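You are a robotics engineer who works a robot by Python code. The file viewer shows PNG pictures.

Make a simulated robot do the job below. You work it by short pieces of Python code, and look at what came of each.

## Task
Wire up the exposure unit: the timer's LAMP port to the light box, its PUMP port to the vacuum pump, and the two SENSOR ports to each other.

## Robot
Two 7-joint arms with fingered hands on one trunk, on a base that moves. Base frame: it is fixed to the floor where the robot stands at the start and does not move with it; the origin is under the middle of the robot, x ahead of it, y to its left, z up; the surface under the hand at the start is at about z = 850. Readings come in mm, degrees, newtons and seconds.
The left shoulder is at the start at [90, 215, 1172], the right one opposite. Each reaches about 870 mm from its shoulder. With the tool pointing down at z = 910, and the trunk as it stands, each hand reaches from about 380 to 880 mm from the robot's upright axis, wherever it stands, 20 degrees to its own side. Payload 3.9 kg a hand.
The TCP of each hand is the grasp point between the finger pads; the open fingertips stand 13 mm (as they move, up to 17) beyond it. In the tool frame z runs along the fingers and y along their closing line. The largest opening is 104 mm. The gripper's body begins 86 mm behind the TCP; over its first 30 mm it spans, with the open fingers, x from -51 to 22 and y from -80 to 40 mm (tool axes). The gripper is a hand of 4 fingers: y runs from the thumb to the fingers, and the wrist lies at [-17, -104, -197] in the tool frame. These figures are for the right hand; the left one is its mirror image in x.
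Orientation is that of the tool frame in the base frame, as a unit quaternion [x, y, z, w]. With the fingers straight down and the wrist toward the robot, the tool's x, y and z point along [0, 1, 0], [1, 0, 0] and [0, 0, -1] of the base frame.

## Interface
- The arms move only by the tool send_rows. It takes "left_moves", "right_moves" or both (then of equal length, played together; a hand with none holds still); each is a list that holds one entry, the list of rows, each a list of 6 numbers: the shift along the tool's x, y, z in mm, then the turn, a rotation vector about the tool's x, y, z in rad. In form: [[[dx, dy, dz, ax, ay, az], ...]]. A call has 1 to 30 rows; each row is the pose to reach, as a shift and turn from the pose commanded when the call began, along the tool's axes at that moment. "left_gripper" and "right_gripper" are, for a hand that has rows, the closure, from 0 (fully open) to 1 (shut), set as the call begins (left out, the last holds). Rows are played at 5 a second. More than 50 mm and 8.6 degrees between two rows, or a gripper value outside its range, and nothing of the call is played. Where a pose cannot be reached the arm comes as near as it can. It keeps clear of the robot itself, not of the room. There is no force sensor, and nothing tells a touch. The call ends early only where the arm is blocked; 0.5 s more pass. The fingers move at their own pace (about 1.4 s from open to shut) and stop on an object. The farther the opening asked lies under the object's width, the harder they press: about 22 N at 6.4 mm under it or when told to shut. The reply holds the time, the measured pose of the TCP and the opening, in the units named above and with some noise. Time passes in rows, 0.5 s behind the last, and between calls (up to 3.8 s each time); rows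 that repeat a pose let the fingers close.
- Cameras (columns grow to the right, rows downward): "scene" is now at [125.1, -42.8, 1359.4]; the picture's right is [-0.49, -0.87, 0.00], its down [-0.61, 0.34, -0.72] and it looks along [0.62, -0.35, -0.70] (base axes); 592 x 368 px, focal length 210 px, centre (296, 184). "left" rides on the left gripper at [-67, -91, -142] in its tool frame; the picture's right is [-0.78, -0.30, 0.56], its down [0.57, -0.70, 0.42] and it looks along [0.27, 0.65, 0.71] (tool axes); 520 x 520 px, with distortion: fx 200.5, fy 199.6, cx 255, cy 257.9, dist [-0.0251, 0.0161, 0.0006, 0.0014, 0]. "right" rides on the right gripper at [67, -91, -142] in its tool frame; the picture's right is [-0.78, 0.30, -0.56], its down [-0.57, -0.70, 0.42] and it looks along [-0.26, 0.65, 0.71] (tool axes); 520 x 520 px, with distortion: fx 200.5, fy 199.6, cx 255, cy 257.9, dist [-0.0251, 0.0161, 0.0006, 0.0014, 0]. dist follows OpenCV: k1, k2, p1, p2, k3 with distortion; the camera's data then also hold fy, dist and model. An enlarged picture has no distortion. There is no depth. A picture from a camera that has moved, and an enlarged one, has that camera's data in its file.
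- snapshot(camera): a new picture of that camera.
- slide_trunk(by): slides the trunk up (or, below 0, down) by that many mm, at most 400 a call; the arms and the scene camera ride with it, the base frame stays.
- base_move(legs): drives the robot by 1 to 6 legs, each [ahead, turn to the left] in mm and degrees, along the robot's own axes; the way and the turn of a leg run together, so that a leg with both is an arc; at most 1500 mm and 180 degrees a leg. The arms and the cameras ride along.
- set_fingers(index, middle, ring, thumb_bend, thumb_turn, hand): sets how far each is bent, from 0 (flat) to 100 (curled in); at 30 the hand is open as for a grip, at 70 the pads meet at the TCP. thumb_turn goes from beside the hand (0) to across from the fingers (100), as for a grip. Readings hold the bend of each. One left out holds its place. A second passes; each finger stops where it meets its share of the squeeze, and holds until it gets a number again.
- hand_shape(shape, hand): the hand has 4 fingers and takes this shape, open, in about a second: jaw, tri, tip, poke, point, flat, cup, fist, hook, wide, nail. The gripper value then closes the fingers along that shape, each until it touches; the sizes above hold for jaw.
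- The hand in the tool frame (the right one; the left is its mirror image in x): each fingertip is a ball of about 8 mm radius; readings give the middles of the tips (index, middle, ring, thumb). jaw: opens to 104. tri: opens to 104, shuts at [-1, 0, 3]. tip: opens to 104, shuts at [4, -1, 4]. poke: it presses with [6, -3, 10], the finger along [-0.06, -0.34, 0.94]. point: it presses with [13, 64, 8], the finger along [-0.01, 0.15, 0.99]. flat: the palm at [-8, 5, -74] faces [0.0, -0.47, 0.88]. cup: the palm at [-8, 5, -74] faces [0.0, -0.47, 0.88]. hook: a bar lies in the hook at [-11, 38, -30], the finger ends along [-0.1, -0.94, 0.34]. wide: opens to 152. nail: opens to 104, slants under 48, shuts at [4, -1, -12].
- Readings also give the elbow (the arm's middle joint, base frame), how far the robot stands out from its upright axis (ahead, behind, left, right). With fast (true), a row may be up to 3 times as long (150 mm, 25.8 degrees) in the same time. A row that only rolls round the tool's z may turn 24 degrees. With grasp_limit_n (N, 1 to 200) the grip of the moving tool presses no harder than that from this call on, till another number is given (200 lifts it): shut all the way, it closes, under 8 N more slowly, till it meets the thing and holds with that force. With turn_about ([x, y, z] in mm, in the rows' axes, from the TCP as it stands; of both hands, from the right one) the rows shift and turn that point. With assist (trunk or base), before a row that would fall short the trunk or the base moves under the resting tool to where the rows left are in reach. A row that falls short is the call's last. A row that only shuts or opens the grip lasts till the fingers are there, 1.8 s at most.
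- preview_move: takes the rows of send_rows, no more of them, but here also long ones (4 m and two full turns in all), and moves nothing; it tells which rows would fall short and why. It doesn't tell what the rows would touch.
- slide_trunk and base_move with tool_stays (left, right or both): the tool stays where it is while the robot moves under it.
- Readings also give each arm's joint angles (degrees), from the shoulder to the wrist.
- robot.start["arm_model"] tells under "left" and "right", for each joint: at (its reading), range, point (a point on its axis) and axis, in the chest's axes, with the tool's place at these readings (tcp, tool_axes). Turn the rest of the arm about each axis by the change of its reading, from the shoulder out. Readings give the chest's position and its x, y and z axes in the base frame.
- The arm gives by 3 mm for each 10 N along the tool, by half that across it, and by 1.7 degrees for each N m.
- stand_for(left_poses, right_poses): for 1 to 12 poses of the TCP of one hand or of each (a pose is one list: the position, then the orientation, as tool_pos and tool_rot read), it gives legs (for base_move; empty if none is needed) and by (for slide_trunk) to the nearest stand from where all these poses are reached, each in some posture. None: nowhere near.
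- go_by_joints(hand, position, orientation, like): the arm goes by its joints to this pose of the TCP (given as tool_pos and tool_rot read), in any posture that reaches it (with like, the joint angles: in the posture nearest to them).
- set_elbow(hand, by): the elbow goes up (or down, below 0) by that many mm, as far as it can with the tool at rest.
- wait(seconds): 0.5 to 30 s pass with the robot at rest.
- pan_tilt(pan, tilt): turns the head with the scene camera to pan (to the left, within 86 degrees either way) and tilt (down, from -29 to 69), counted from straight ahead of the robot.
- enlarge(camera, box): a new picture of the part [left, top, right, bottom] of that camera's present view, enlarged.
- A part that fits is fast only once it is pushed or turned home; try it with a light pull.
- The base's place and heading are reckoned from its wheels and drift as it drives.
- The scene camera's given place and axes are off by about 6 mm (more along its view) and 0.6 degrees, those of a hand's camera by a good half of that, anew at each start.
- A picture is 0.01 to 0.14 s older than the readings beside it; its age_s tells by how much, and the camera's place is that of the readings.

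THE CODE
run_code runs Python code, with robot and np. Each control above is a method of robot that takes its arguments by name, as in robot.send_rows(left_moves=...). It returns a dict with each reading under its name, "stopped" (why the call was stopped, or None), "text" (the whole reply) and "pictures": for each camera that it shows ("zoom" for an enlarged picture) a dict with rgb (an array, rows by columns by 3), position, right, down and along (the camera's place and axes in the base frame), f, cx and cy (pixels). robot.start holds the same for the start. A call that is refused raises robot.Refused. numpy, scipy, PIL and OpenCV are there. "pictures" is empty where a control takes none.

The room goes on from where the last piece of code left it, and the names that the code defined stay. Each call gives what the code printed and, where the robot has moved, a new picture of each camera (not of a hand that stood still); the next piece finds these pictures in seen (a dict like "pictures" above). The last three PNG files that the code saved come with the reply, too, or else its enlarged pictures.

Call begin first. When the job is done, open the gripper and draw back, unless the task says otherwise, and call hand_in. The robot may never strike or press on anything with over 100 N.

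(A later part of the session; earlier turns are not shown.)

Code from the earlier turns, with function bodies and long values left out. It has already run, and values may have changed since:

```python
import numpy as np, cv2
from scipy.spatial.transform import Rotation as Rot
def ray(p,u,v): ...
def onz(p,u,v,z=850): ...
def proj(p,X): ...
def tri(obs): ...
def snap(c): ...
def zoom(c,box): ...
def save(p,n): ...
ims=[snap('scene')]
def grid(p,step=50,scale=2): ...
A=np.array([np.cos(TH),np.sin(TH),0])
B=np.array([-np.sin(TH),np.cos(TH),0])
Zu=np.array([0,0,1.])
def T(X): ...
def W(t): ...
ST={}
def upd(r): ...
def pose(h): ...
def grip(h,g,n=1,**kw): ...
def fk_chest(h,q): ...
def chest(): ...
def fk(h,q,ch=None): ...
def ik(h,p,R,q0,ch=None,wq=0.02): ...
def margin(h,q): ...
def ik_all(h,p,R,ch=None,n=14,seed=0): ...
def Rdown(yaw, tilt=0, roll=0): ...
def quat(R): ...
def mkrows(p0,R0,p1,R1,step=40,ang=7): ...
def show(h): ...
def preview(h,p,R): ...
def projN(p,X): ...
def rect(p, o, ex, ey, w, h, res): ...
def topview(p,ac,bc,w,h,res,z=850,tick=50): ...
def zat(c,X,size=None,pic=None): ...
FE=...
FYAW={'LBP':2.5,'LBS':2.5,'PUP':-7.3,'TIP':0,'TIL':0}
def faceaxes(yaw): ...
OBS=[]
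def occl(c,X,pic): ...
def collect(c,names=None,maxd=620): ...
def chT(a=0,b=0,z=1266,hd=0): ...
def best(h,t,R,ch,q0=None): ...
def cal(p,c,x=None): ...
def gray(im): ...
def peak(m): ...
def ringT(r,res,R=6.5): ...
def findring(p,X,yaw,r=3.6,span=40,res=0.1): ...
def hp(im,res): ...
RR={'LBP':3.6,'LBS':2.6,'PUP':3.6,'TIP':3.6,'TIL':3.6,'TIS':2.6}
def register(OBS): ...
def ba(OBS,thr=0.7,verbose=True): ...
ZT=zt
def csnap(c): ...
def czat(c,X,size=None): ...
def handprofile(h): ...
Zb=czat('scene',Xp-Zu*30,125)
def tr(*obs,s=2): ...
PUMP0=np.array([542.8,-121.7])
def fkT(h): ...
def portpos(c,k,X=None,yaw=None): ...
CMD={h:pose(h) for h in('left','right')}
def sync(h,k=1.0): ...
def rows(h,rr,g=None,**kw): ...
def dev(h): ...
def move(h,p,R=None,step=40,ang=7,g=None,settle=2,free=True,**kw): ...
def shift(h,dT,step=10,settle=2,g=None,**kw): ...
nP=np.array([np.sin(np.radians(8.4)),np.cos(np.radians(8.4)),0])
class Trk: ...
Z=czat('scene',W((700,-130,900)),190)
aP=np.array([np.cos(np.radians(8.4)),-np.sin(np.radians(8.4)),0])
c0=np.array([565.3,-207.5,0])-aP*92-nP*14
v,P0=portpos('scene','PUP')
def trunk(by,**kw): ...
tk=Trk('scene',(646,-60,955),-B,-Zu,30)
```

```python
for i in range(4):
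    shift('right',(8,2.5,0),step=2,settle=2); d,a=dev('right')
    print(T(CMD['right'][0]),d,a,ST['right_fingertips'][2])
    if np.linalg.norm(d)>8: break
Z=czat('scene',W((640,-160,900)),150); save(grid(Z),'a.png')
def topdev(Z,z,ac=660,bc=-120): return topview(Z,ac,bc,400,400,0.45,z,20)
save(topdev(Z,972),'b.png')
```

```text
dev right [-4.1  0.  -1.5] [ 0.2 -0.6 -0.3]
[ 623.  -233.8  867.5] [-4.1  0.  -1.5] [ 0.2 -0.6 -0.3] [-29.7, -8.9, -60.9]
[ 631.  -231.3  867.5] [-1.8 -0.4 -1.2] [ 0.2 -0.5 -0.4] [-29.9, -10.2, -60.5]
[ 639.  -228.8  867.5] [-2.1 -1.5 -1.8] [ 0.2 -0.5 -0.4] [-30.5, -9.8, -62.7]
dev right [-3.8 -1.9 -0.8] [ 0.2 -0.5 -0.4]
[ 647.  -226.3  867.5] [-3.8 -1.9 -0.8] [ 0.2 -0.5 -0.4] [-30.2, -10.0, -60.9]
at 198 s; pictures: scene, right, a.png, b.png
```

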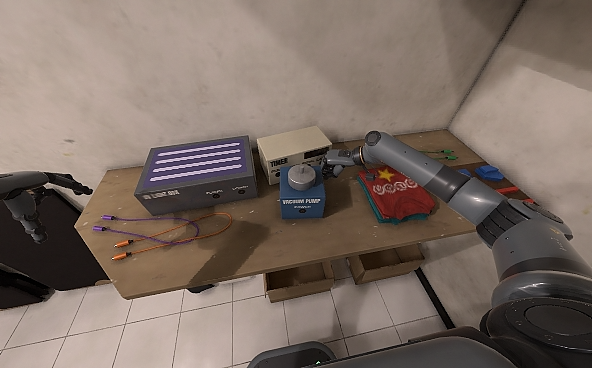

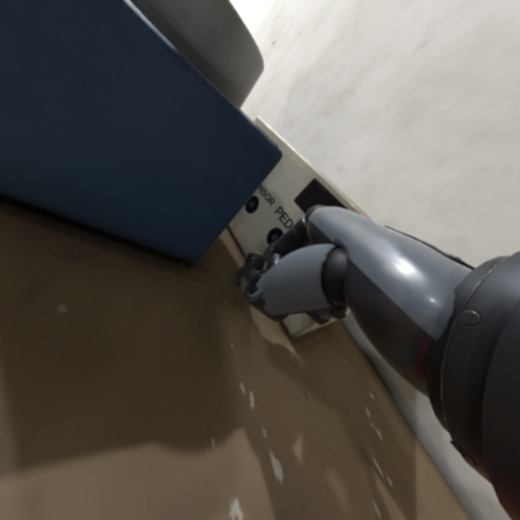

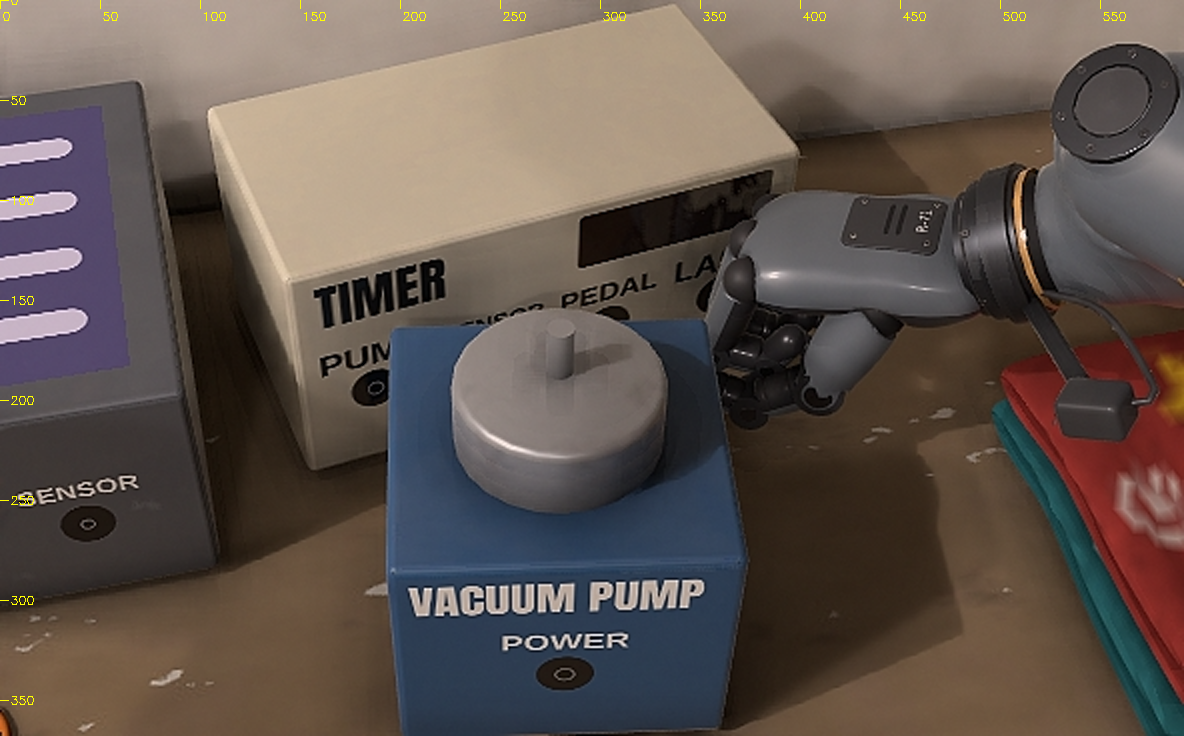

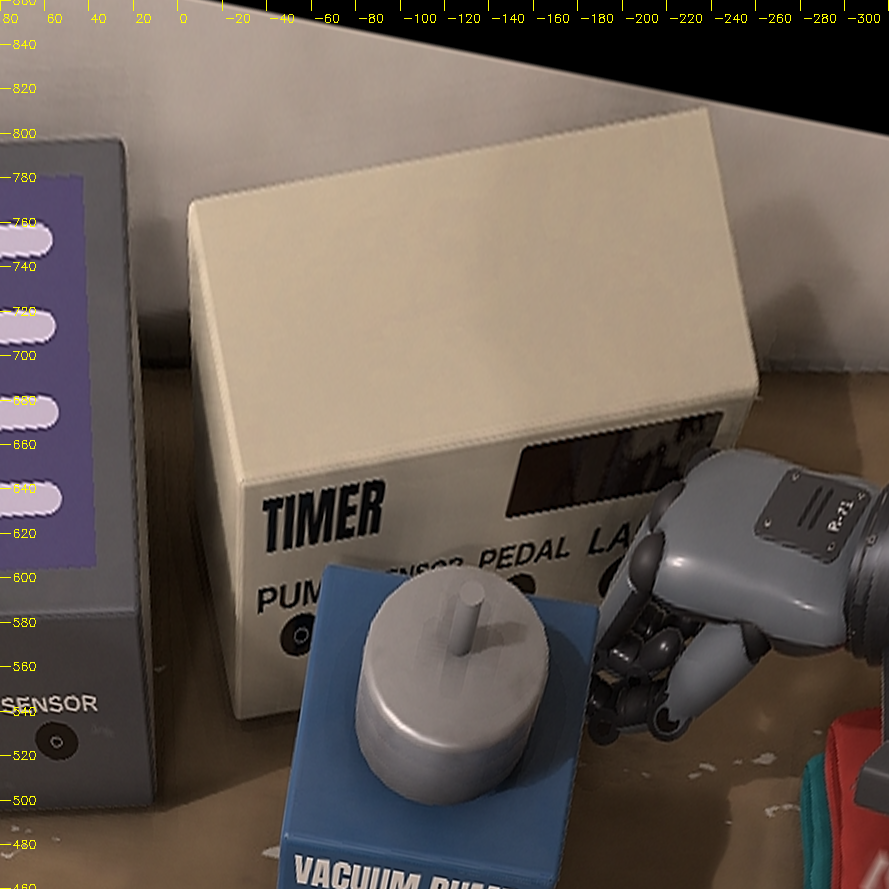

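```python
from scipy.optimize import minimize
class Dev:
    # pose: (a,b) of a point on the front face, and yaw; template of the face around it
    def __init__(s,p,a,b,yaw,z,w,h):
        s.x=np.array([a,b,yaw],float); s.z,s.w,s.h=z,w,h; s.ref=s.img(p,s.x)
    def img(s,p,x): 
        n,ex=faceaxes(x[2]); return gray(rect(p,W((x[0],x[1],s.z)),ex,-Zu,s.w,s.h,0.4))
    def fit(s,p,guess=None):
        x=s.x.copy() if guess is None else np.array(guess,float)
        n,ex=faceaxes(x[2]); X=W((x[0],x[1],s.z))
        big=gray(rect(p,X,ex,-Zu,s.w+50,s.h+50,0.4)); bl=lambda g,k:cv2.GaussianBlur(g,(0,0),k)
        v,dx,dy=peak(cv2.matchTemplate(bl(big,3),bl(s.ref,3),cv2.TM_CCOEFF_NORMED))
        u,w=proj(p,X+dx*0.4*ex-dy*0.4*Zu); x[:2]=T(onz(p,u,w,s.z))[:2]
        for k in (5,2,0.8):
            ref=bl(s.ref,k); f=lambda x:-float(cv2.matchTemplate(bl(s.img(p,x),k),ref,cv2.TM_CCOEFF_NORMED)[0,0])
            r=minimize(f,x,method='Nelder-Mead',options=dict(initial_simplex=x+np.vstack([np.zeros(3),np.eye(3)*k*0.5]),xatol=0.02,fatol=1e-5)); x=r.x
        if -r.fun>0.6: s.x=x
        return x,round(-r.fun,2)
PU=Dev(Zb,479.4,-113.0,-8.4,920,116,66)
def pump(guess=None):
    g=PU.x if guess is None else guess
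    x,v=PU.fit(czat('scene',W((g[0],g[1],915)),130),guess); c=x[:2]+64*np.array([np.cos(np.radians(x[2])),np.sin(np.radians(x[2]))])
    print('pump face',x,v,'centre',c,'moved',c-PUMP0); return x
pump()
shift('right',(8,2,0),step=2)
shift('right',(-12,0,0),step=4)
move('right',W((634,-222,868)),Rdown(85,0,-20),step=5,ang=4); show('right')
move('right',W((633,-184,868)),step=4,free=False); show('right'); print(dev('right'))
pump()
Z=czat('scene',W((620,-160,900)),150); save(grid(Z),'a.png')
```

```text
pump face [ 479.7 -110.5   -9.4] 0.99 centre [ 542.9 -120.9] moved [0.1 0.8]
dev right [-3.6 -1.5 -0.8] [ 0.2 -0.6 -0.5]
right T [ 633.5 -221.2  867.8] x [-0.996, 0.091, -0.006] z [0.036, 0.335, -0.942] w 0.1 q [48.6, 45.6, -38.2, 57.3, 118.4, -75.5, -83.6] elbT [ 292.8 -386.6 1096. ]
right T [ 634.3 -183.4  865.9] x [-0.996, 0.09, -0.003] z [0.034, 0.336, -0.941] w 0.1 q [48.6, 44.5, -40.4, 61.9, 117.7, -70.9, -79.8] elbT [ 292.6 -383.7 1095.3]
(array([ 1.3,  0.6, -2.1]), array([-0.2, -0.1, -0.1]))
pump face [ 479.8 -110.6   -9.4] 0.99 centre [ 542.9 -121. ] moved [0.1 0.7]
at 206 s; pictures: scene, right, a.png
```

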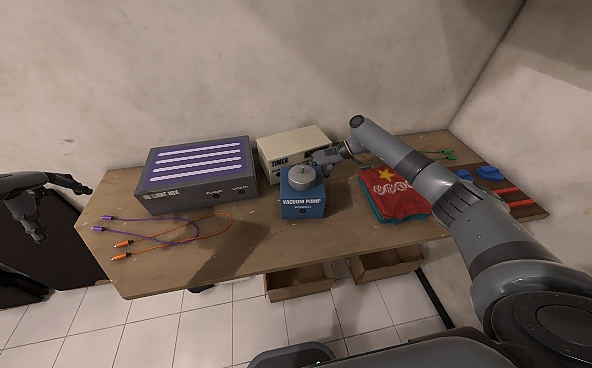

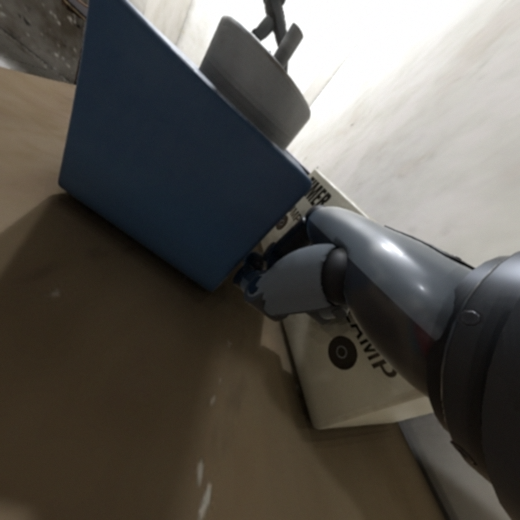

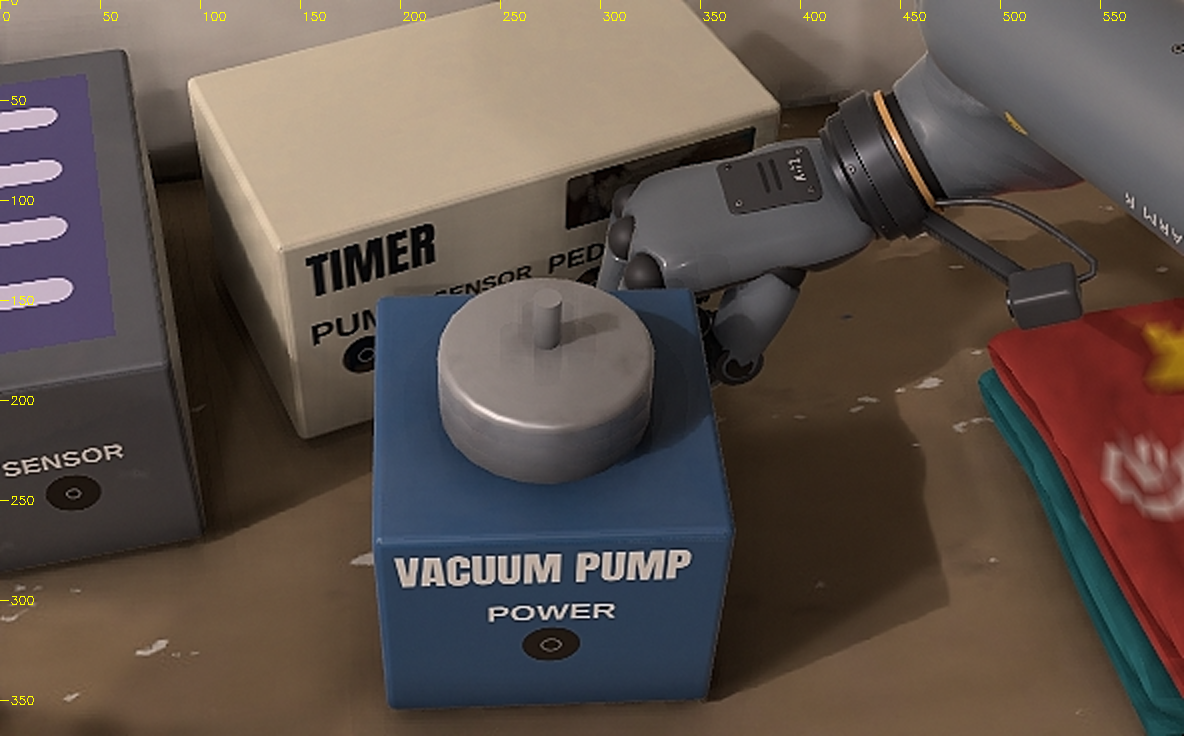

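```python
shift('right',(-2,16,0),step=3); print(dev('right'))
for i in range(7):
    shift('right',(-3.5,0.5,0),step=1.2,settle=2); d,a=dev('right')
    print(T(CMD['right'][0]),d,a,ST['right_fingertips'][3],ST['right_fingertips'][0]); pump()
    if np.linalg.norm(d)>9: break
Z=czat('scene',W((600,-160,900)),150); save(grid(Z),'a.png')
```

```text
(array([ 1.5, -0.8, -2.8]), array([-0.2,  0. , -0.1]))
[ 627.5 -167.5  868. ] [ 2.7 -0.5 -1.2] [-0.3  0.1 -0.4] [20.7, 16.7, -17.9] [7.9, -4.6, -55.3]
pump face [ 479.8 -110.5   -9.4] 0.99 centre [ 542.9 -121. ] moved [0.1 0.7]
dev right [ 5.8 -2.  -2. ] [ 0.   0.2 -0.4]
[ 624. -167.  868.] [ 5.8 -2.  -2. ] [ 0.   0.2 -0.4] [19.9, 17.2, -18.9] [8.8, -3.4, -56.5]
pump face [ 479.8 -110.5   -9.4] 0.99 centre [ 542.9 -121. ] moved [0.1 0.7]
dev right [ 4.3 -3.  -1.8] [ 0.2  0.1 -0.6]
[ 620.5 -166.5  868. ] [ 4.3 -3.  -1.8] [ 0.2  0.1 -0.6] [21.0, 16.8, -19.3] [8.8, -3.4, -56.5]
pump face [ 475.4 -107.8  -11. ] 0.99 centre [ 538.2 -120.1] moved [-4.6  1.6]
dev right [ 5.6 -2.9 -1.9] [ 0.3  0.1 -0.5]
[ 617. -166.  868.] [ 5.6 -2.9 -1.9] [ 0.3  0.1 -0.5] [19.9, 16.6, -19.6] [8.8, -3.4, -56.5]
pump face [ 473.1 -106.6  -11.4] 0.99 centre [ 535.8 -119.3] moved [-7.   2.4]
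dev right [ 5.5 -3.8 -1.1] [ 0.3  0.2 -0.6]
[ 613.5 -165.5  868. ] [ 5.5 -3.8 -1.1] [ 0.3  0.2 -0.6] [20.5, 18.1, -18.4] [8.8, -3.4, -56.5]
pump face [ 469.4 -104.4  -12.3] 0.99 centre [ 531.9 -118.1] moved [-10.9   3.6]
dev right [ 4.6 -3.  -2. ] [ 0.4  0.1 -0.6]
[ 610. -165.  868.] [ 4.6 -3.  -2. ] [ 0.4  0.1 -0.6] [20.5, 17.2, -19.3] [8.8, -3.4, -56.5]
pump face [ 466.7 -102.9  -13. ] 0.99 centre [ 529.1 -117.3] moved [-13.7   4.4]
dev right [ 6.7 -1.9 -1.2] [ 0.4  0.2 -0.6]
[ 606.5 -164.5  868. ] [ 6.7 -1.9 -1.2] [ 0.4  0.2 -0.6] [20.7, 17.0, -19.0] [8.8, -3.4, -56.5]
pump face [ 464.1 -101.2  -13.6] 0.99 centre [ 526.4 -116.3] moved [-16.4   5.4]
at 216 s; pictures: scene, right, a.png
```

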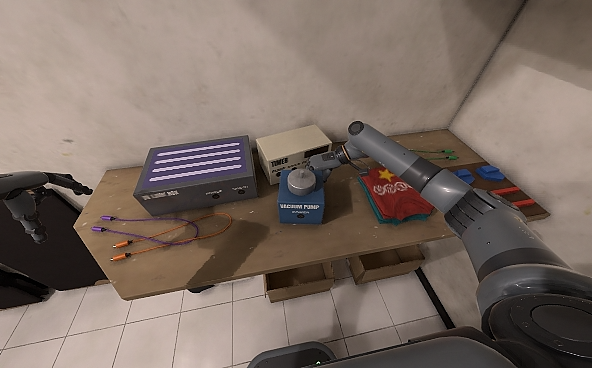

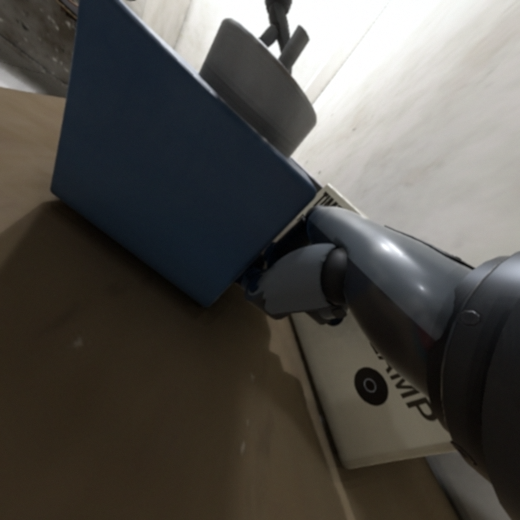

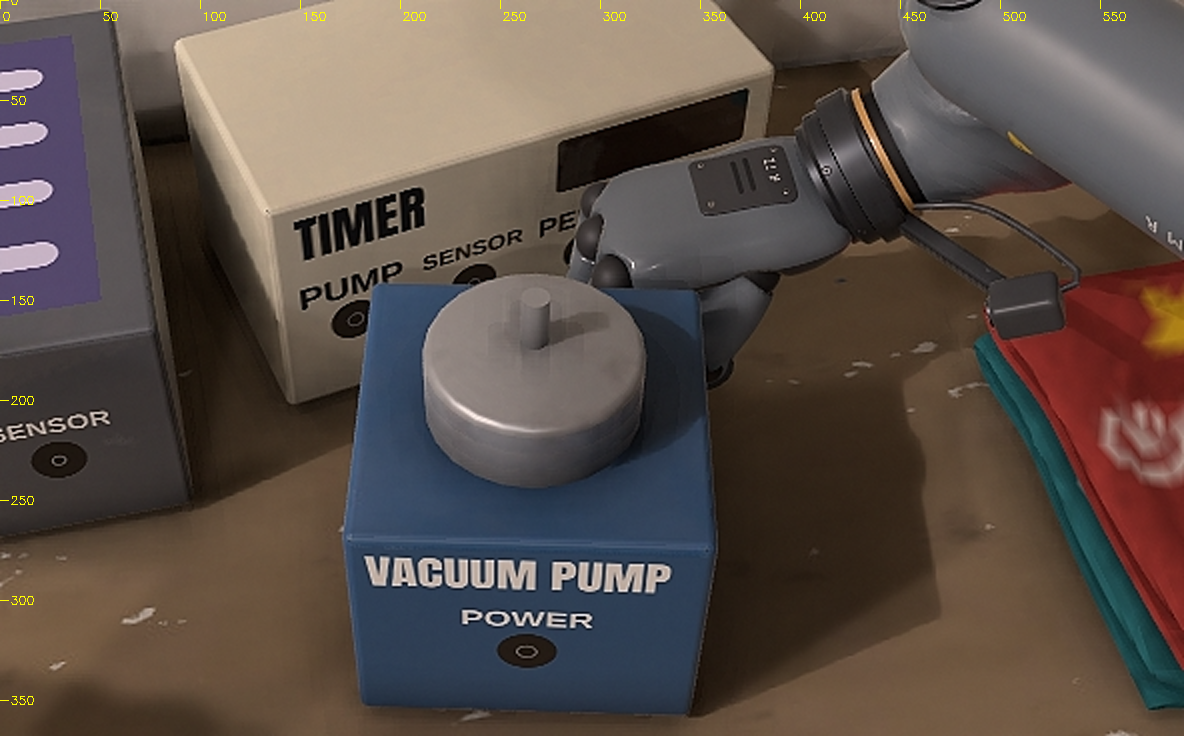

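```python
def pushsteps(n,d,cap=9.5):
    for i in range(n):
        shift('right',d,step=2,settle=2); dd,a=dev('right')
        pump([PU.x[0]+d[0]*0.7,PU.x[1],PU.x[2]])
        if np.linalg.norm(dd)>cap: print('cap',dd); return False
    return True
shift('right',(9,0,0),step=3)
move('right',W((620,-135,868)),step=5,free=False); print(dev('right'))
ok=pushsteps(3,(-10,0,0))
if ok:
    shift('right',(10,0,0),step=3); shift('right',(7,34,0),step=5); print(T(CMD['right'][0]),dev('right'))
    pushsteps(3,(-10,-1,0))
Z=czat('scene',W((580,-160,900)),150); save(grid(Z),'a.png')
```

```text
(array([ 0.5, -2.7, -0.6]), array([ 0.2, -0. , -0. ]))
dev right [ 6.1 -0.9 -1.7] [ 0.2  0.2 -0.7]
pump face [ 461.6 -101.3  -13.2] 0.99 centre [ 523.9 -115.9] moved [-18.9   5.8]
dev right [ 5.3 -0.7 -2.2] [ 0.2  0.2 -0.8]
pump face [ 451.1 -101.5  -12.4] 0.99 centre [ 513.6 -115.2] moved [-29.2   6.5]
dev right [ 5.3 -0.8 -2.1] [ 0.3  0.1 -0.8]
pump face [ 440.  -101.2  -12.1] 0.99 centre [ 502.6 -114.6] moved [-40.2   7.1]
[ 607. -101.  868.] (array([ 0.9,  1.5, -0.9]), array([ 0.1, -0.1, -0. ]))
dev right [ 5.   0.4 -1.1] [ 0.3  0.1 -0.6]
pump face [ 440.  -101.2  -12.1] 0.99 centre [ 502.6 -114.6] moved [-40.2   7.1]
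dev right [ 5.5  0.8 -1.7] [ 0.2  0.2 -0.7]
pump face [ 432.8 -104.3   -9.4] 0.99 centre [ 495.9 -114.7] moved [-46.9   7. ]
dev right [ 5.2 -0.5 -0.7] [ 0.1  0.2 -0.6]
pump face [ 423.4 -107.8   -7.4] 0.99 centre [ 486.8 -116. ] moved [-56.    5.7]
at 233 s; pictures: scene, right, a.png
```

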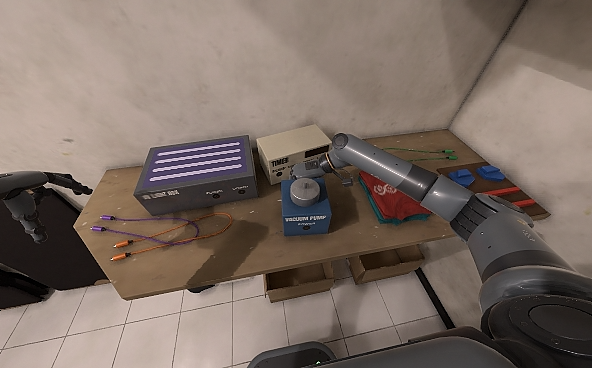

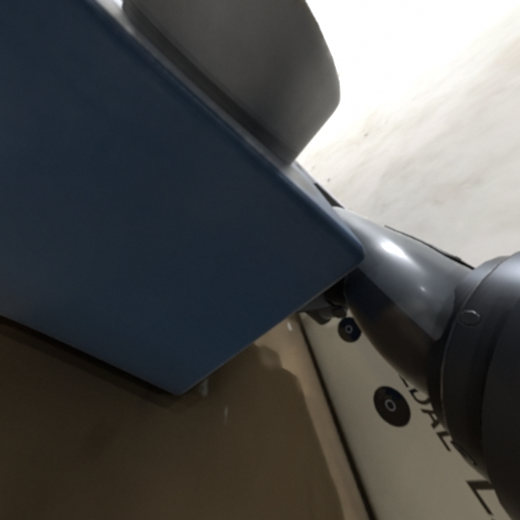

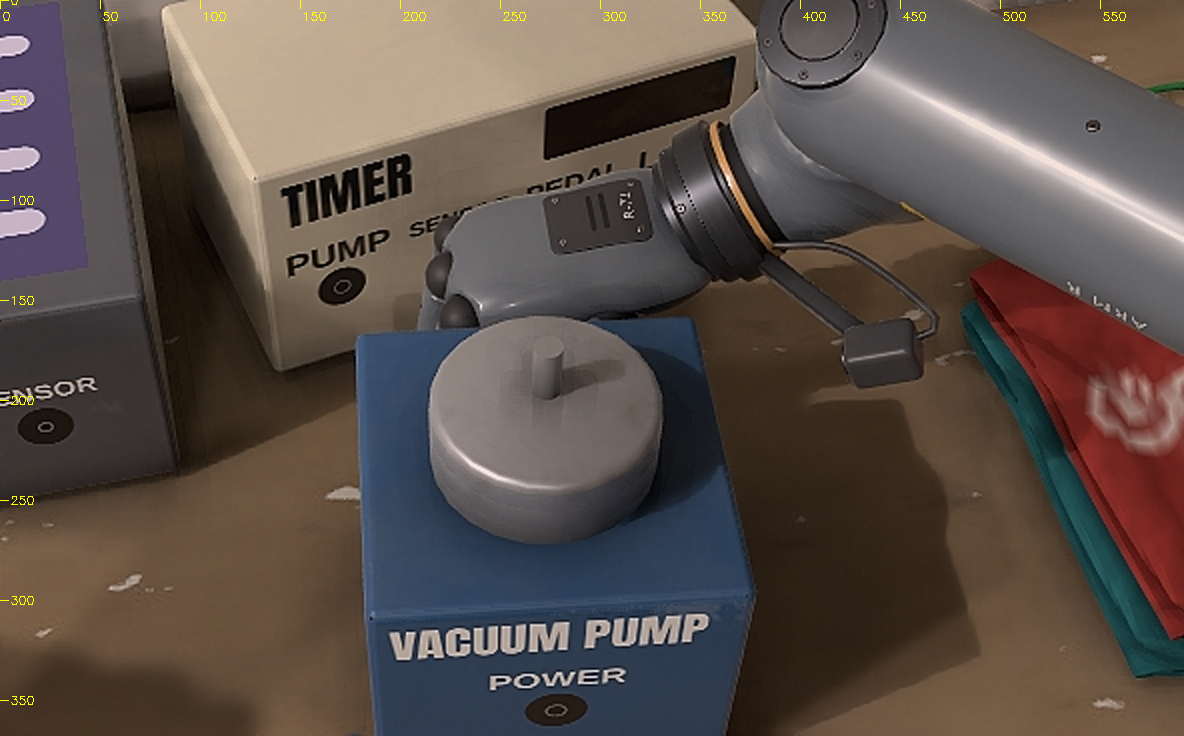

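```python
shift('right',(7,0,0),step=3); shift('right',(0,-14,0),step=5); shift('right',(-6,0,0),step=3)
pushsteps(3,(-10,-1,0))
shift('right',(25,0,0),step=6); shift('right',(0,-40,20),step=10); shift('right',(0,-40,150),step=30)
move('right',W((500,-380,1080)),Rdown(30)); upd(robot.hand_shape(shape='tri',hand='right')); show('right')
Z=czat('scene',W((600,-130,900)),190); save(grid(Z),'a.png'); save(topdev(Z,972),'b.png')
```

```text
dev right [ 4.2 -1.8 -0.7] [ 0.1  0.  -0.5]
pump face [ 415.1 -108.2   -7.5] 0.99 centre [ 478.5 -116.5] moved [-64.3   5.2]
dev right [ 5.1 -1.2 -0.7] [ 0.1  0.4 -0.3]
pump face [ 405.9 -108.5   -7.4] 0.99 centre [ 469.4 -116.7] moved [-73.4   5. ]
dev right [ 8.2 -0.  -0.5] [ 0.   0.3 -0.5]
pump face [ 398.3 -108.8   -7.2] 0.99 centre [ 461.8 -116.9] moved [-81.    4.8]
right T [ 501.7 -381.2 1080.7] x [-0.5, 0.866, 0.0] z [0.0, 0.0, -1.0] w 97.3 q [29.1, 118.1, -28.2, 119.0, 123.1, -43.6, -13.6] elbT [  75.9 -482.2 1331.9]
at 250 s; pictures: scene, right, a.png, b.png
```

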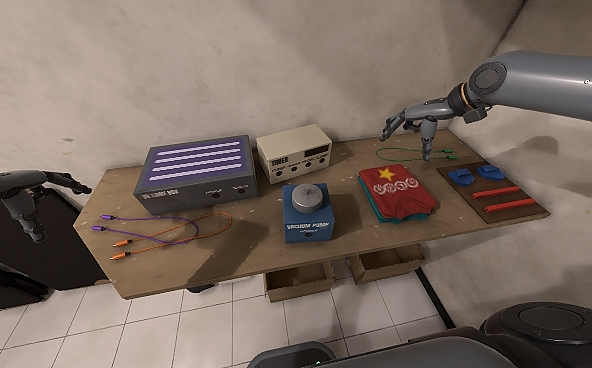

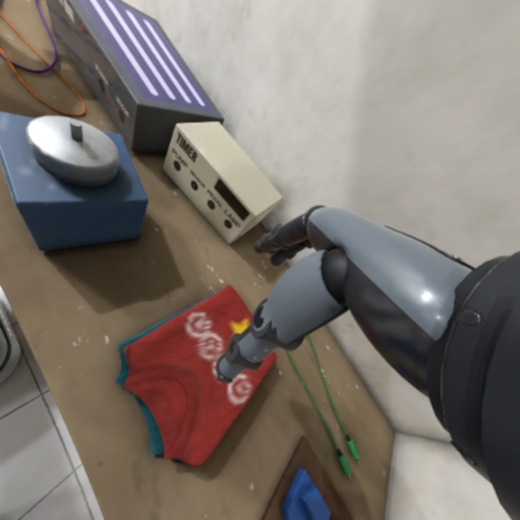

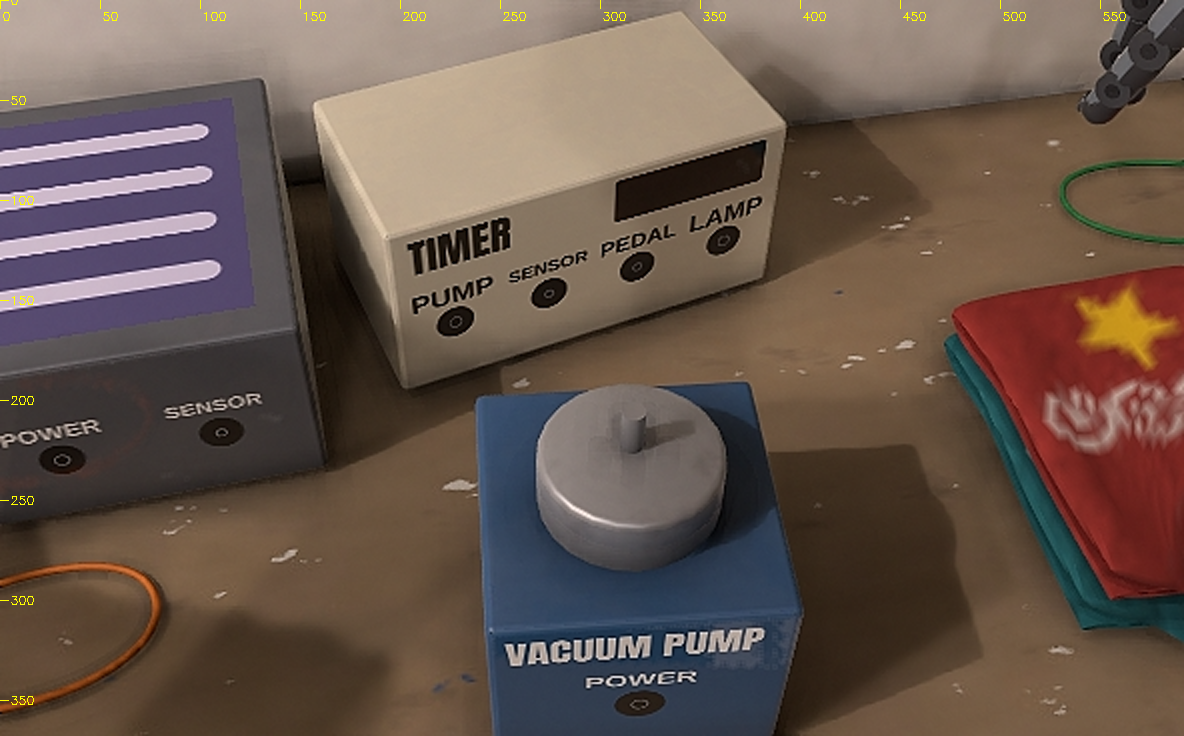

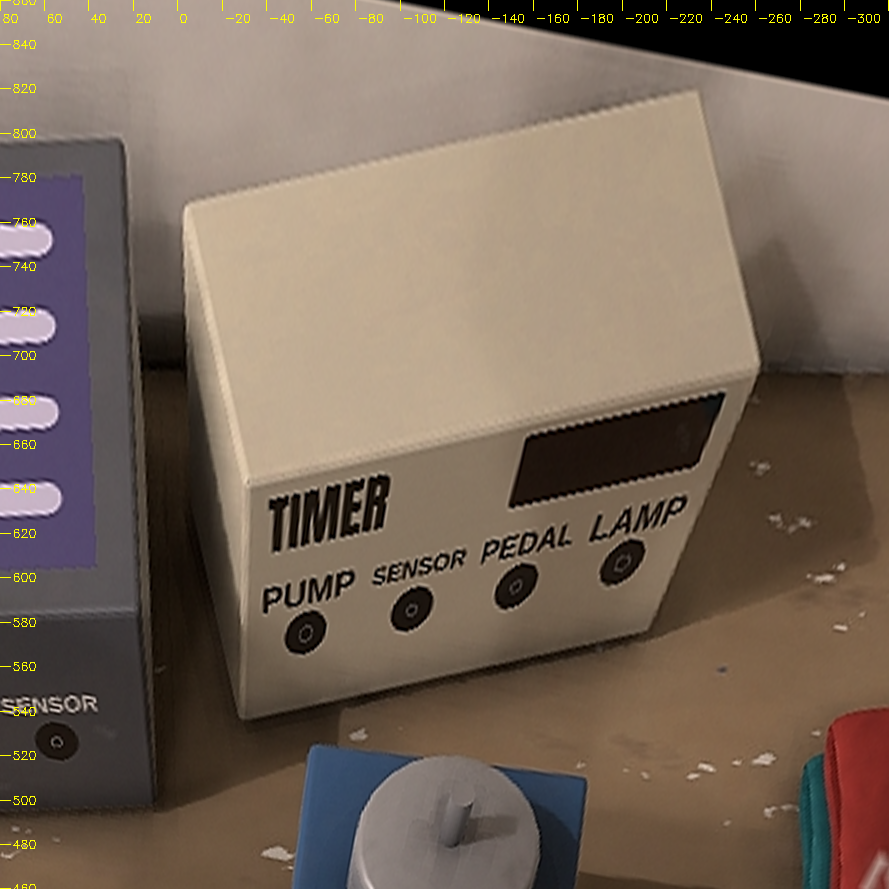

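```python
FE['TIP']=(650,-62,898.3); FE['TIS']=(662.5,-117,898.3); FE['TIL']=(687.5,-228,898.3); FYAW.update(TIP=12.7,TIS=12.7,TIL=12.7)
def portz(c,k,z=898.4):
    X=W(FE[k]); p=czat(c,X); v,Y,im=findring(p,X,FYAW[k],RR[k]); u,w=proj(p,Y); return round(v,2),T(onz(p,u,w,z))
for k in('LBP','LBS','TIP','TIS','TIL'): print(k,portz('scene',k))
for st in [(0,250,1200,0),(40,250,1230,0),(0,200,1200,10)]:
  print('station',st); ch=chT(*st)
  for n,t,R in [('O',(452,403,860),Rdown(9,5)),('P1',(600,490,860),Rdown(-17,5)),('P2',(560,503,860),Rdown(-17,5)),('LBP',(570,146,898),Rdown(-88,5,40)),('LBS',(572,67,898),Rdown(-88,5,40)),('TIP',(631,-66,898),Rdown(-77,5,35)),('TIS',(643,-121,898),Rdown(-77,5,35)),('TIL',(669,-232,898),Rdown(-77,5,35))]:
    print(' ',n,best('right',t,R,ch))
```

```text
LBP (0.93, array([589.3, 146.8, 898.4]))
LBS (0.91, array([592.2,  66.9, 898.4]))
TIP (0.93, array([649.2, -63.9, 898.4]))
TIS (0.93, array([ 661.6, -119.6,  898.4]))
TIL (0.92, array([ 686.2, -229.9,  898.4]))
station (0, 250, 1200, 0)
  O err 0 m 36 q [ 67.  21. -90. 107.  26. -79. 103.] elb [ 356.    6. 1101.]
  P1 err 0 m 9 q [ 85. -14. -97.  43.  55. -69. 108.] elb [ 322.  193. 1145.]
  P2 err 0 m 11 q [ 85. -12. -96.  53.  52. -74. 114.] elb [ 328.  185. 1147.]
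  LBP err 0 m 22 q [ 55.  55. -62. 108.  71. -82. 150.] elb [ 295. -159. 1134.]
  LBS err 0 m 31 q [ 50.  65. -58. 109.  75. -80. 141.] elb [ 260. -195. 1147.]
  TIP err 0 m 40 q [ 59.  68. -67.  87.  83. -75. 109.] elb [ 269. -196. 1182.]
  TIS err 0 m 42 q [ 61.  68. -68.  78.  86. -73. 100.] elb [ 270. -195. 1186.]
  TIL err 0 m 39 q [ 65.  57. -67.  41.  90. -75.  73.] elb [ 311. -152. 1172.]
station (40, 250, 1230, 0)
  O err 0 m 34 q [ 67.  20. -97. 110.  22. -80. 111.] elb [ 395.   13. 1126.]
  P1 err 0 m 12 q [ 80. -11. -96.  53.  46. -73. 114.] elb [ 366.  175. 1154.]
  P2 err 0 m 12 q [ 79. -11. -96.  60.  45. -78. 119.] elb [ 366.  175. 1153.]
  LBP err 0 m 21 q [ 41.  52. -53. 115.  61. -87. 151.] elb [ 301. -164. 1110.]
  LBS err 0 m 28 q [ 33.  60. -44. 116.  63. -86. 141.] elb [ 261. -198. 1116.]
  TIP err 0 m 41 q [ 48.  71. -59.  97.  77. -74. 113.] elb [ 277. -215. 1191.]
  TIS err 0 m 43 q [ 49.  72. -60.  88.  80. -72. 103.] elb [ 276. -216. 1197.]
  TIL err 0 m 40 q [ 50.  65. -53.  60.  81. -75.  81.] elb [ 300. -195. 1177.]
station (0, 200, 1200, 10)
  O err 0 m 33 q [ 68.  24. -90. 107.  28. -82. 110.] elb [ 397.   10. 1109.]
  P1 err 0 m 14 q [ 83.  -9. -95.  42.  54. -72. 110.] elb [ 342.  181. 1142.]
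  P2 err 0 m 15 q [ 84.  -8. -94.  51.  53. -76. 116.] elb [ 346.  177. 1144.]
  LBP err 0 m 16 q [ 42.  59. -49. 115.  66. -88. 156.] elb [ 325. -184. 1105.]
  LBS err 0 m 24 q [ 36.  71. -45. 117.  72. -82. 148.] elb [ 289. -230. 1136.]
  TIP err 0 m 36 q [ 38.  76. -45.  99.  77. -79. 116.] elb [ 282. -241. 1161.]
  TIS err 0 m 39 q [ 39.  79. -48.  92.  81. -76. 108.] elb [ 278. -246. 1175.]
  TIL err 0 m 35 q [ 38.  73. -38.  68.  79. -80.  87.] elb [ 291. -233. 1151.]
at 250 s; pictures: 528_zoom.png, 530_zoom.png, 532_zoom.png
```

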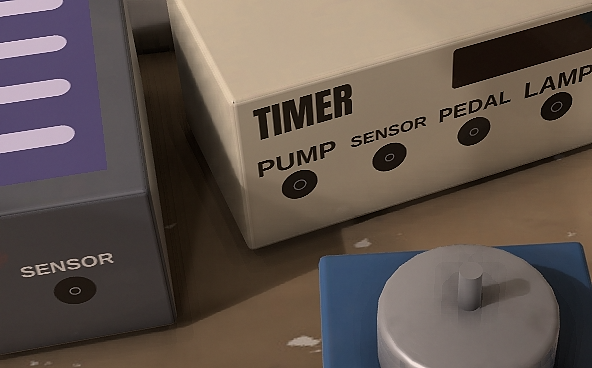

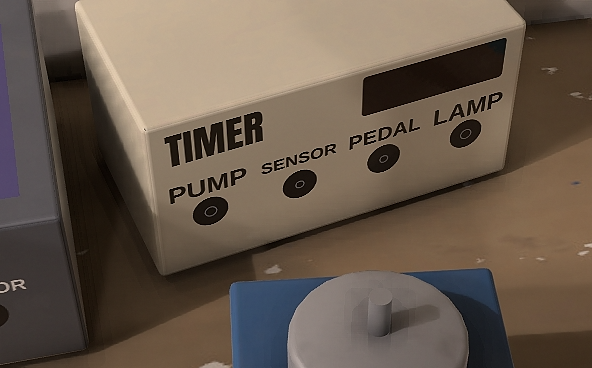

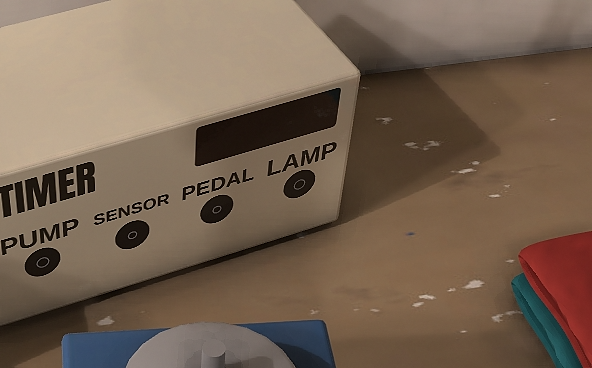

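```python
p=cal(ims[2],'scene')
print('press feet',T(onz(p,268,248,0)),T(onz(p,335,247,0)))
for z in (700,800,900): print(z,'press top',T(onz(p,250,191,z)),T(onz(p,340,200,z)))
print('screen feet',T(onz(p,432,268,0)),T(onz(p,470,366,0)))
p=cal(ims[0],'scene'); print(T(onz(p,317,172,0)),T(onz(p,285,135,0)))
upd(robot.pan_tilt(pan=0,tilt=69)); p=csnap('scene'); save(topview(p,300,100,1400,900,1.5,200,100),'a.png')
upd(robot.pan_tilt(pan=75,tilt=45)); p=csnap('scene'); save(grid(p),'b.png'); save(topview(p,100,900,1800,1800,2,0,200),'c.png')
```

```text
press feet [-493.8 1332.3    0. ] [  75.1 1470.4    0. ]
700 press top [-495. 1137.  700.] [  59.3 1157.   700. ]
800 press top [-418.7  987.5  800. ] [  55.  1004.6  800. ]
900 press top [-342.4  838.1  900. ] [ 50.8 852.3 900. ]
screen feet [ 831.1 1415.2    0. ] [822.9 783.1   0. ]
[811.9 893.    0. ] [ 817.7 1418.     0. ]
at 253 s; pictures: scene, right, a.png, b.png, c.png
```

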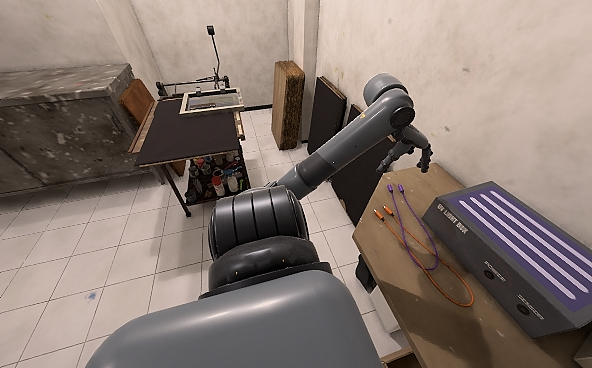

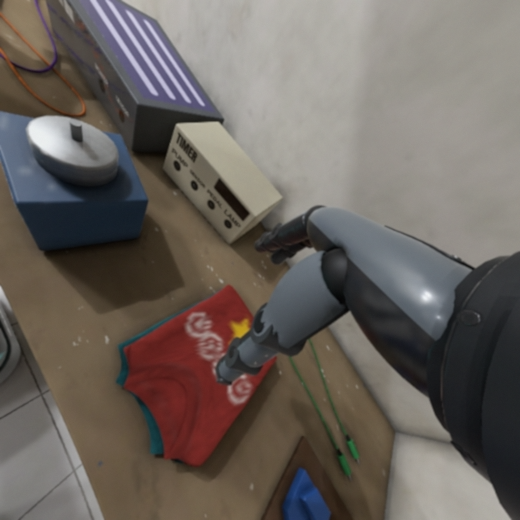

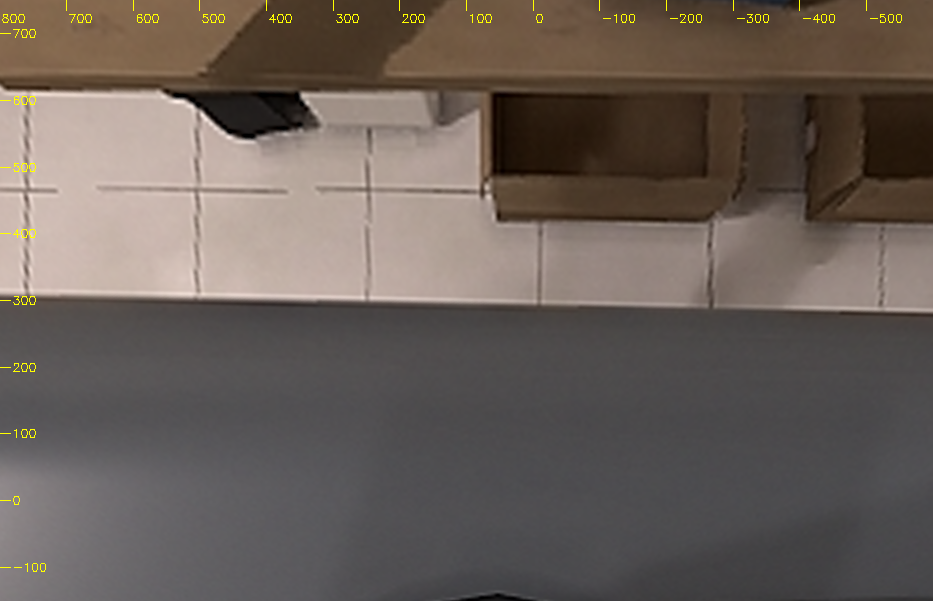

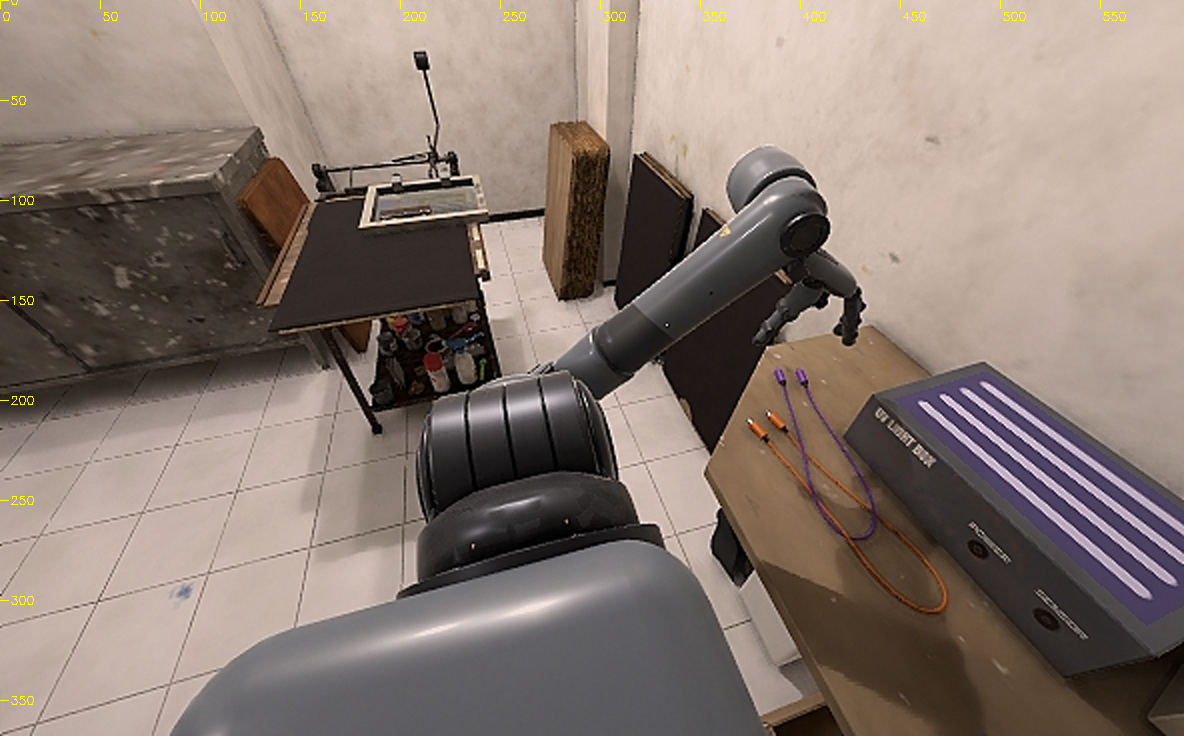

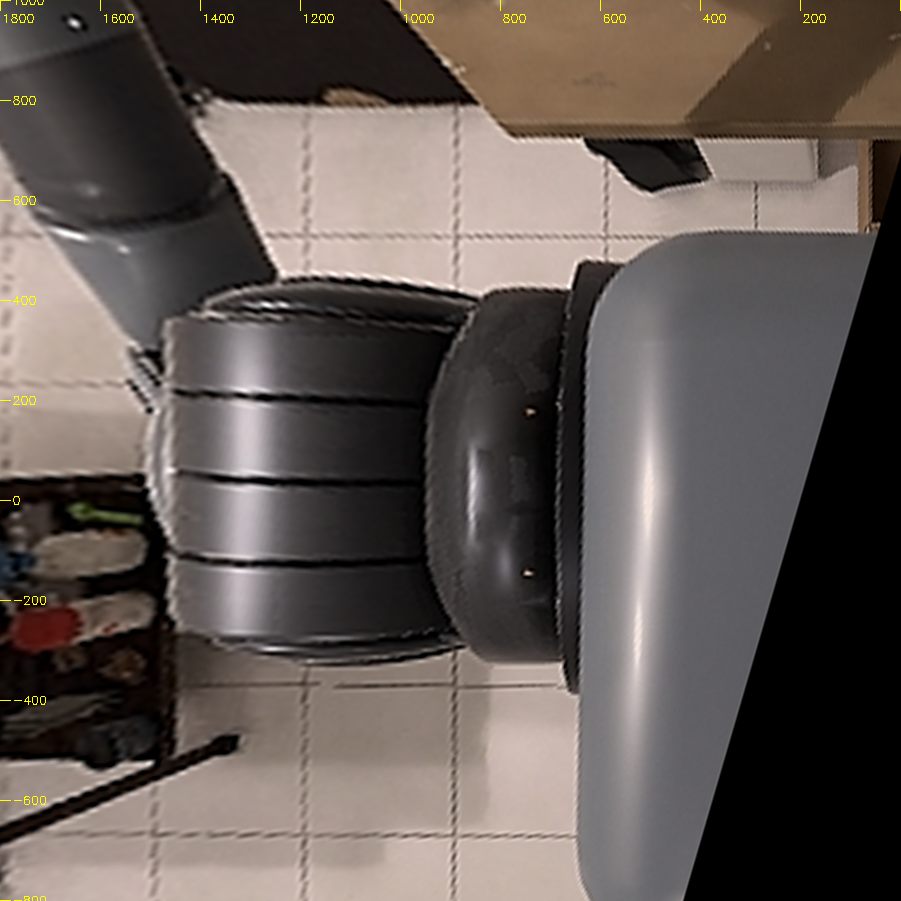

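```python
G=[np.eye(3),np.zeros(3)]   # odometry frame -> my fixed frame
def pose(h): return G[0]@np.array(ST[h+'_tool_pos'],float)+G[1],G[0]@Rot.from_quat(ST[h+'_tool_rot']).as_matrix()
def chest(): return G[0]@np.array(ST['chest position'],float)+G[1],G[0]@np.array(ST['chest axes'],float).T
def elbow(h): return G[0]@np.array(ST[h+'_elbow'],float)+G[1]
def show(h):
    p,R=pose(h); print(h,'T',T(p),'x',np.round(T(R[:,0]),3).tolist(),'z',np.round(T(R[:,2]),3).tolist(),'w',ST[h+'_gripper_width'],'q',ST[h+'_joint angles'],'elb',T(elbow(h)))
def toG(p):
    q=dict(p); q['position']=G[0]@np.array(p['position'],float)+G[1]
    for k in('right','down','along'): q[k]=G[0]@np.array(p[k],float)
    return q
def csnap(c): return toG(cal(snap(c),c))
def czat(c,X,size=None,pic=None):
    z=zat(c,X,size,pic or csnap(c)); return None if z is None else toG(cal(z,c))
def joints(h,p,R,like):
    r=upd(robot.go_by_joints(hand=h,position=(G[0].T@(p-G[1])).tolist(),orientation=quat(G[0].T@R),like=[float(v) for v in like])); CMD[h]=(np.array(p,float),R.copy()); upd(robot.wait(seconds=0.5)); sync(h,0.5); return r
REF={}
for k in FE:
    if k not in FYAW:
        os_=[o for o in OBS if o['k']==k and o['c']=='scene' and o['score']>0.7 and 'res' in o]
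        if os_:
            p=cal(os_[0]['p'],'scene'); X=onz(p,*os_[0]['uv'],ZT); FE[k]=tuple(T(X)); REF[k]=hp(rect(p,X,-B,-A,24,24,0.15),0.15)
for k in('LBP','LBS','TIP','TIS','TIL'): FE[k]=tuple(portz('scene',k)[1])
def rereg(keys,span=70):
    pic=csnap('scene'); a=[];b=[]
    for k in keys:
        X=W(FE[k]); p=czat('scene',X,pic=pic)
        if p is None: continue
        if k in FYAW:
            v,Y,_=findring(p,X,FYAW[k],RR[k],span=span-10); Y=onz(p,*proj(p,Y),FE[k][2])
        else:
            im=rect(p,X,-B,-A,span,span,0.15); v,dx,dy=peak(cv2.matchTemplate(hp(im,0.15),REF[k],cv2.TM_CCOEFF_NORMED)); Y=X-dx*0.15*B-dy*0.15*A
        print(k,round(v,2),T(Y-X),end='; ')
        if v>0.75: a.append(Y[:2]);b.append(X[:2])
    a=np.array(a);b=np.array(b); ac=a-a.mean(0);bc=b-b.mean(0)
    th=np.arctan2((ac[:,0]*bc[:,1]-ac[:,1]*bc[:,0]).sum(),(ac*bc).sum()); R=Rot.from_euler('z',th).as_matrix()
    t=np.r_[b.mean(0)-R[:2,:2]@a.mean(0),0]
    print('\nrot %.2f'%np.degrees(th),'res',np.linalg.norm((R[:2,:2]@a.T).T+t[:2]-b,axis=1))
    G[0],G[1]=R@G[0],R@G[1]+t
    for h in CMD: CMD[h]=(R@CMD[h][0]+t,R@CMD[h][1])
    print('chest',T(chest()[0]),'heading %.1f'%np.degrees(np.arctan2(*T(chest()[1][:,0])[[1,0]])))
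def drive(legs):
    r=upd(robot.base_move(legs=legs)); upd(robot.wait(seconds=1))
    for h in CMD: sync(h)
    print(ST['robot x, y, heading'],T(chest()[0]))
print(list(REF))
upd(robot.pan_tilt(pan=-15,tilt=48))
drive([[0,90.9],[250,0],[0,-90]])
rereg(['s1','s2','s3','s4','s6','s7','s13','LBP','LBS','TIP'])
```

```text
Traceback (most recent call last):
  File "code40", line 4, in portz
    X=W(FE[k]); p=czat(c,X); v,Y,im=findring(p,X,FYAW[k],RR[k]); u,w=proj(p,Y); return round(v,2),T(onz(p,u,w,z))
                                    ~~~~~~~~^^^^^^^^^^^^^^^^^^^
  File "code19", line 21, in findring
    n,ex=faceaxes(yaw); im=rect(p,X,ex,-Zu,span,span,res)
                           ~~~~^^^^^^^^^^^^^^^^^^^^^^^^^^
  File "code12", line 16, in rect
    u,v=projN(p,X)
        ~~~~~^^^^^
  File "code12", line 4, in projN
    d=X-np.array(p['position']); z=d@p['along']; x=d@p['right']/z; y=d@p['down']/z
                 ~^^^^^^^^^^^^
TypeError: 'NoneType' object is not subscriptable
at 253 s; pictures: 539_zoom.png, 541_zoom.png
```

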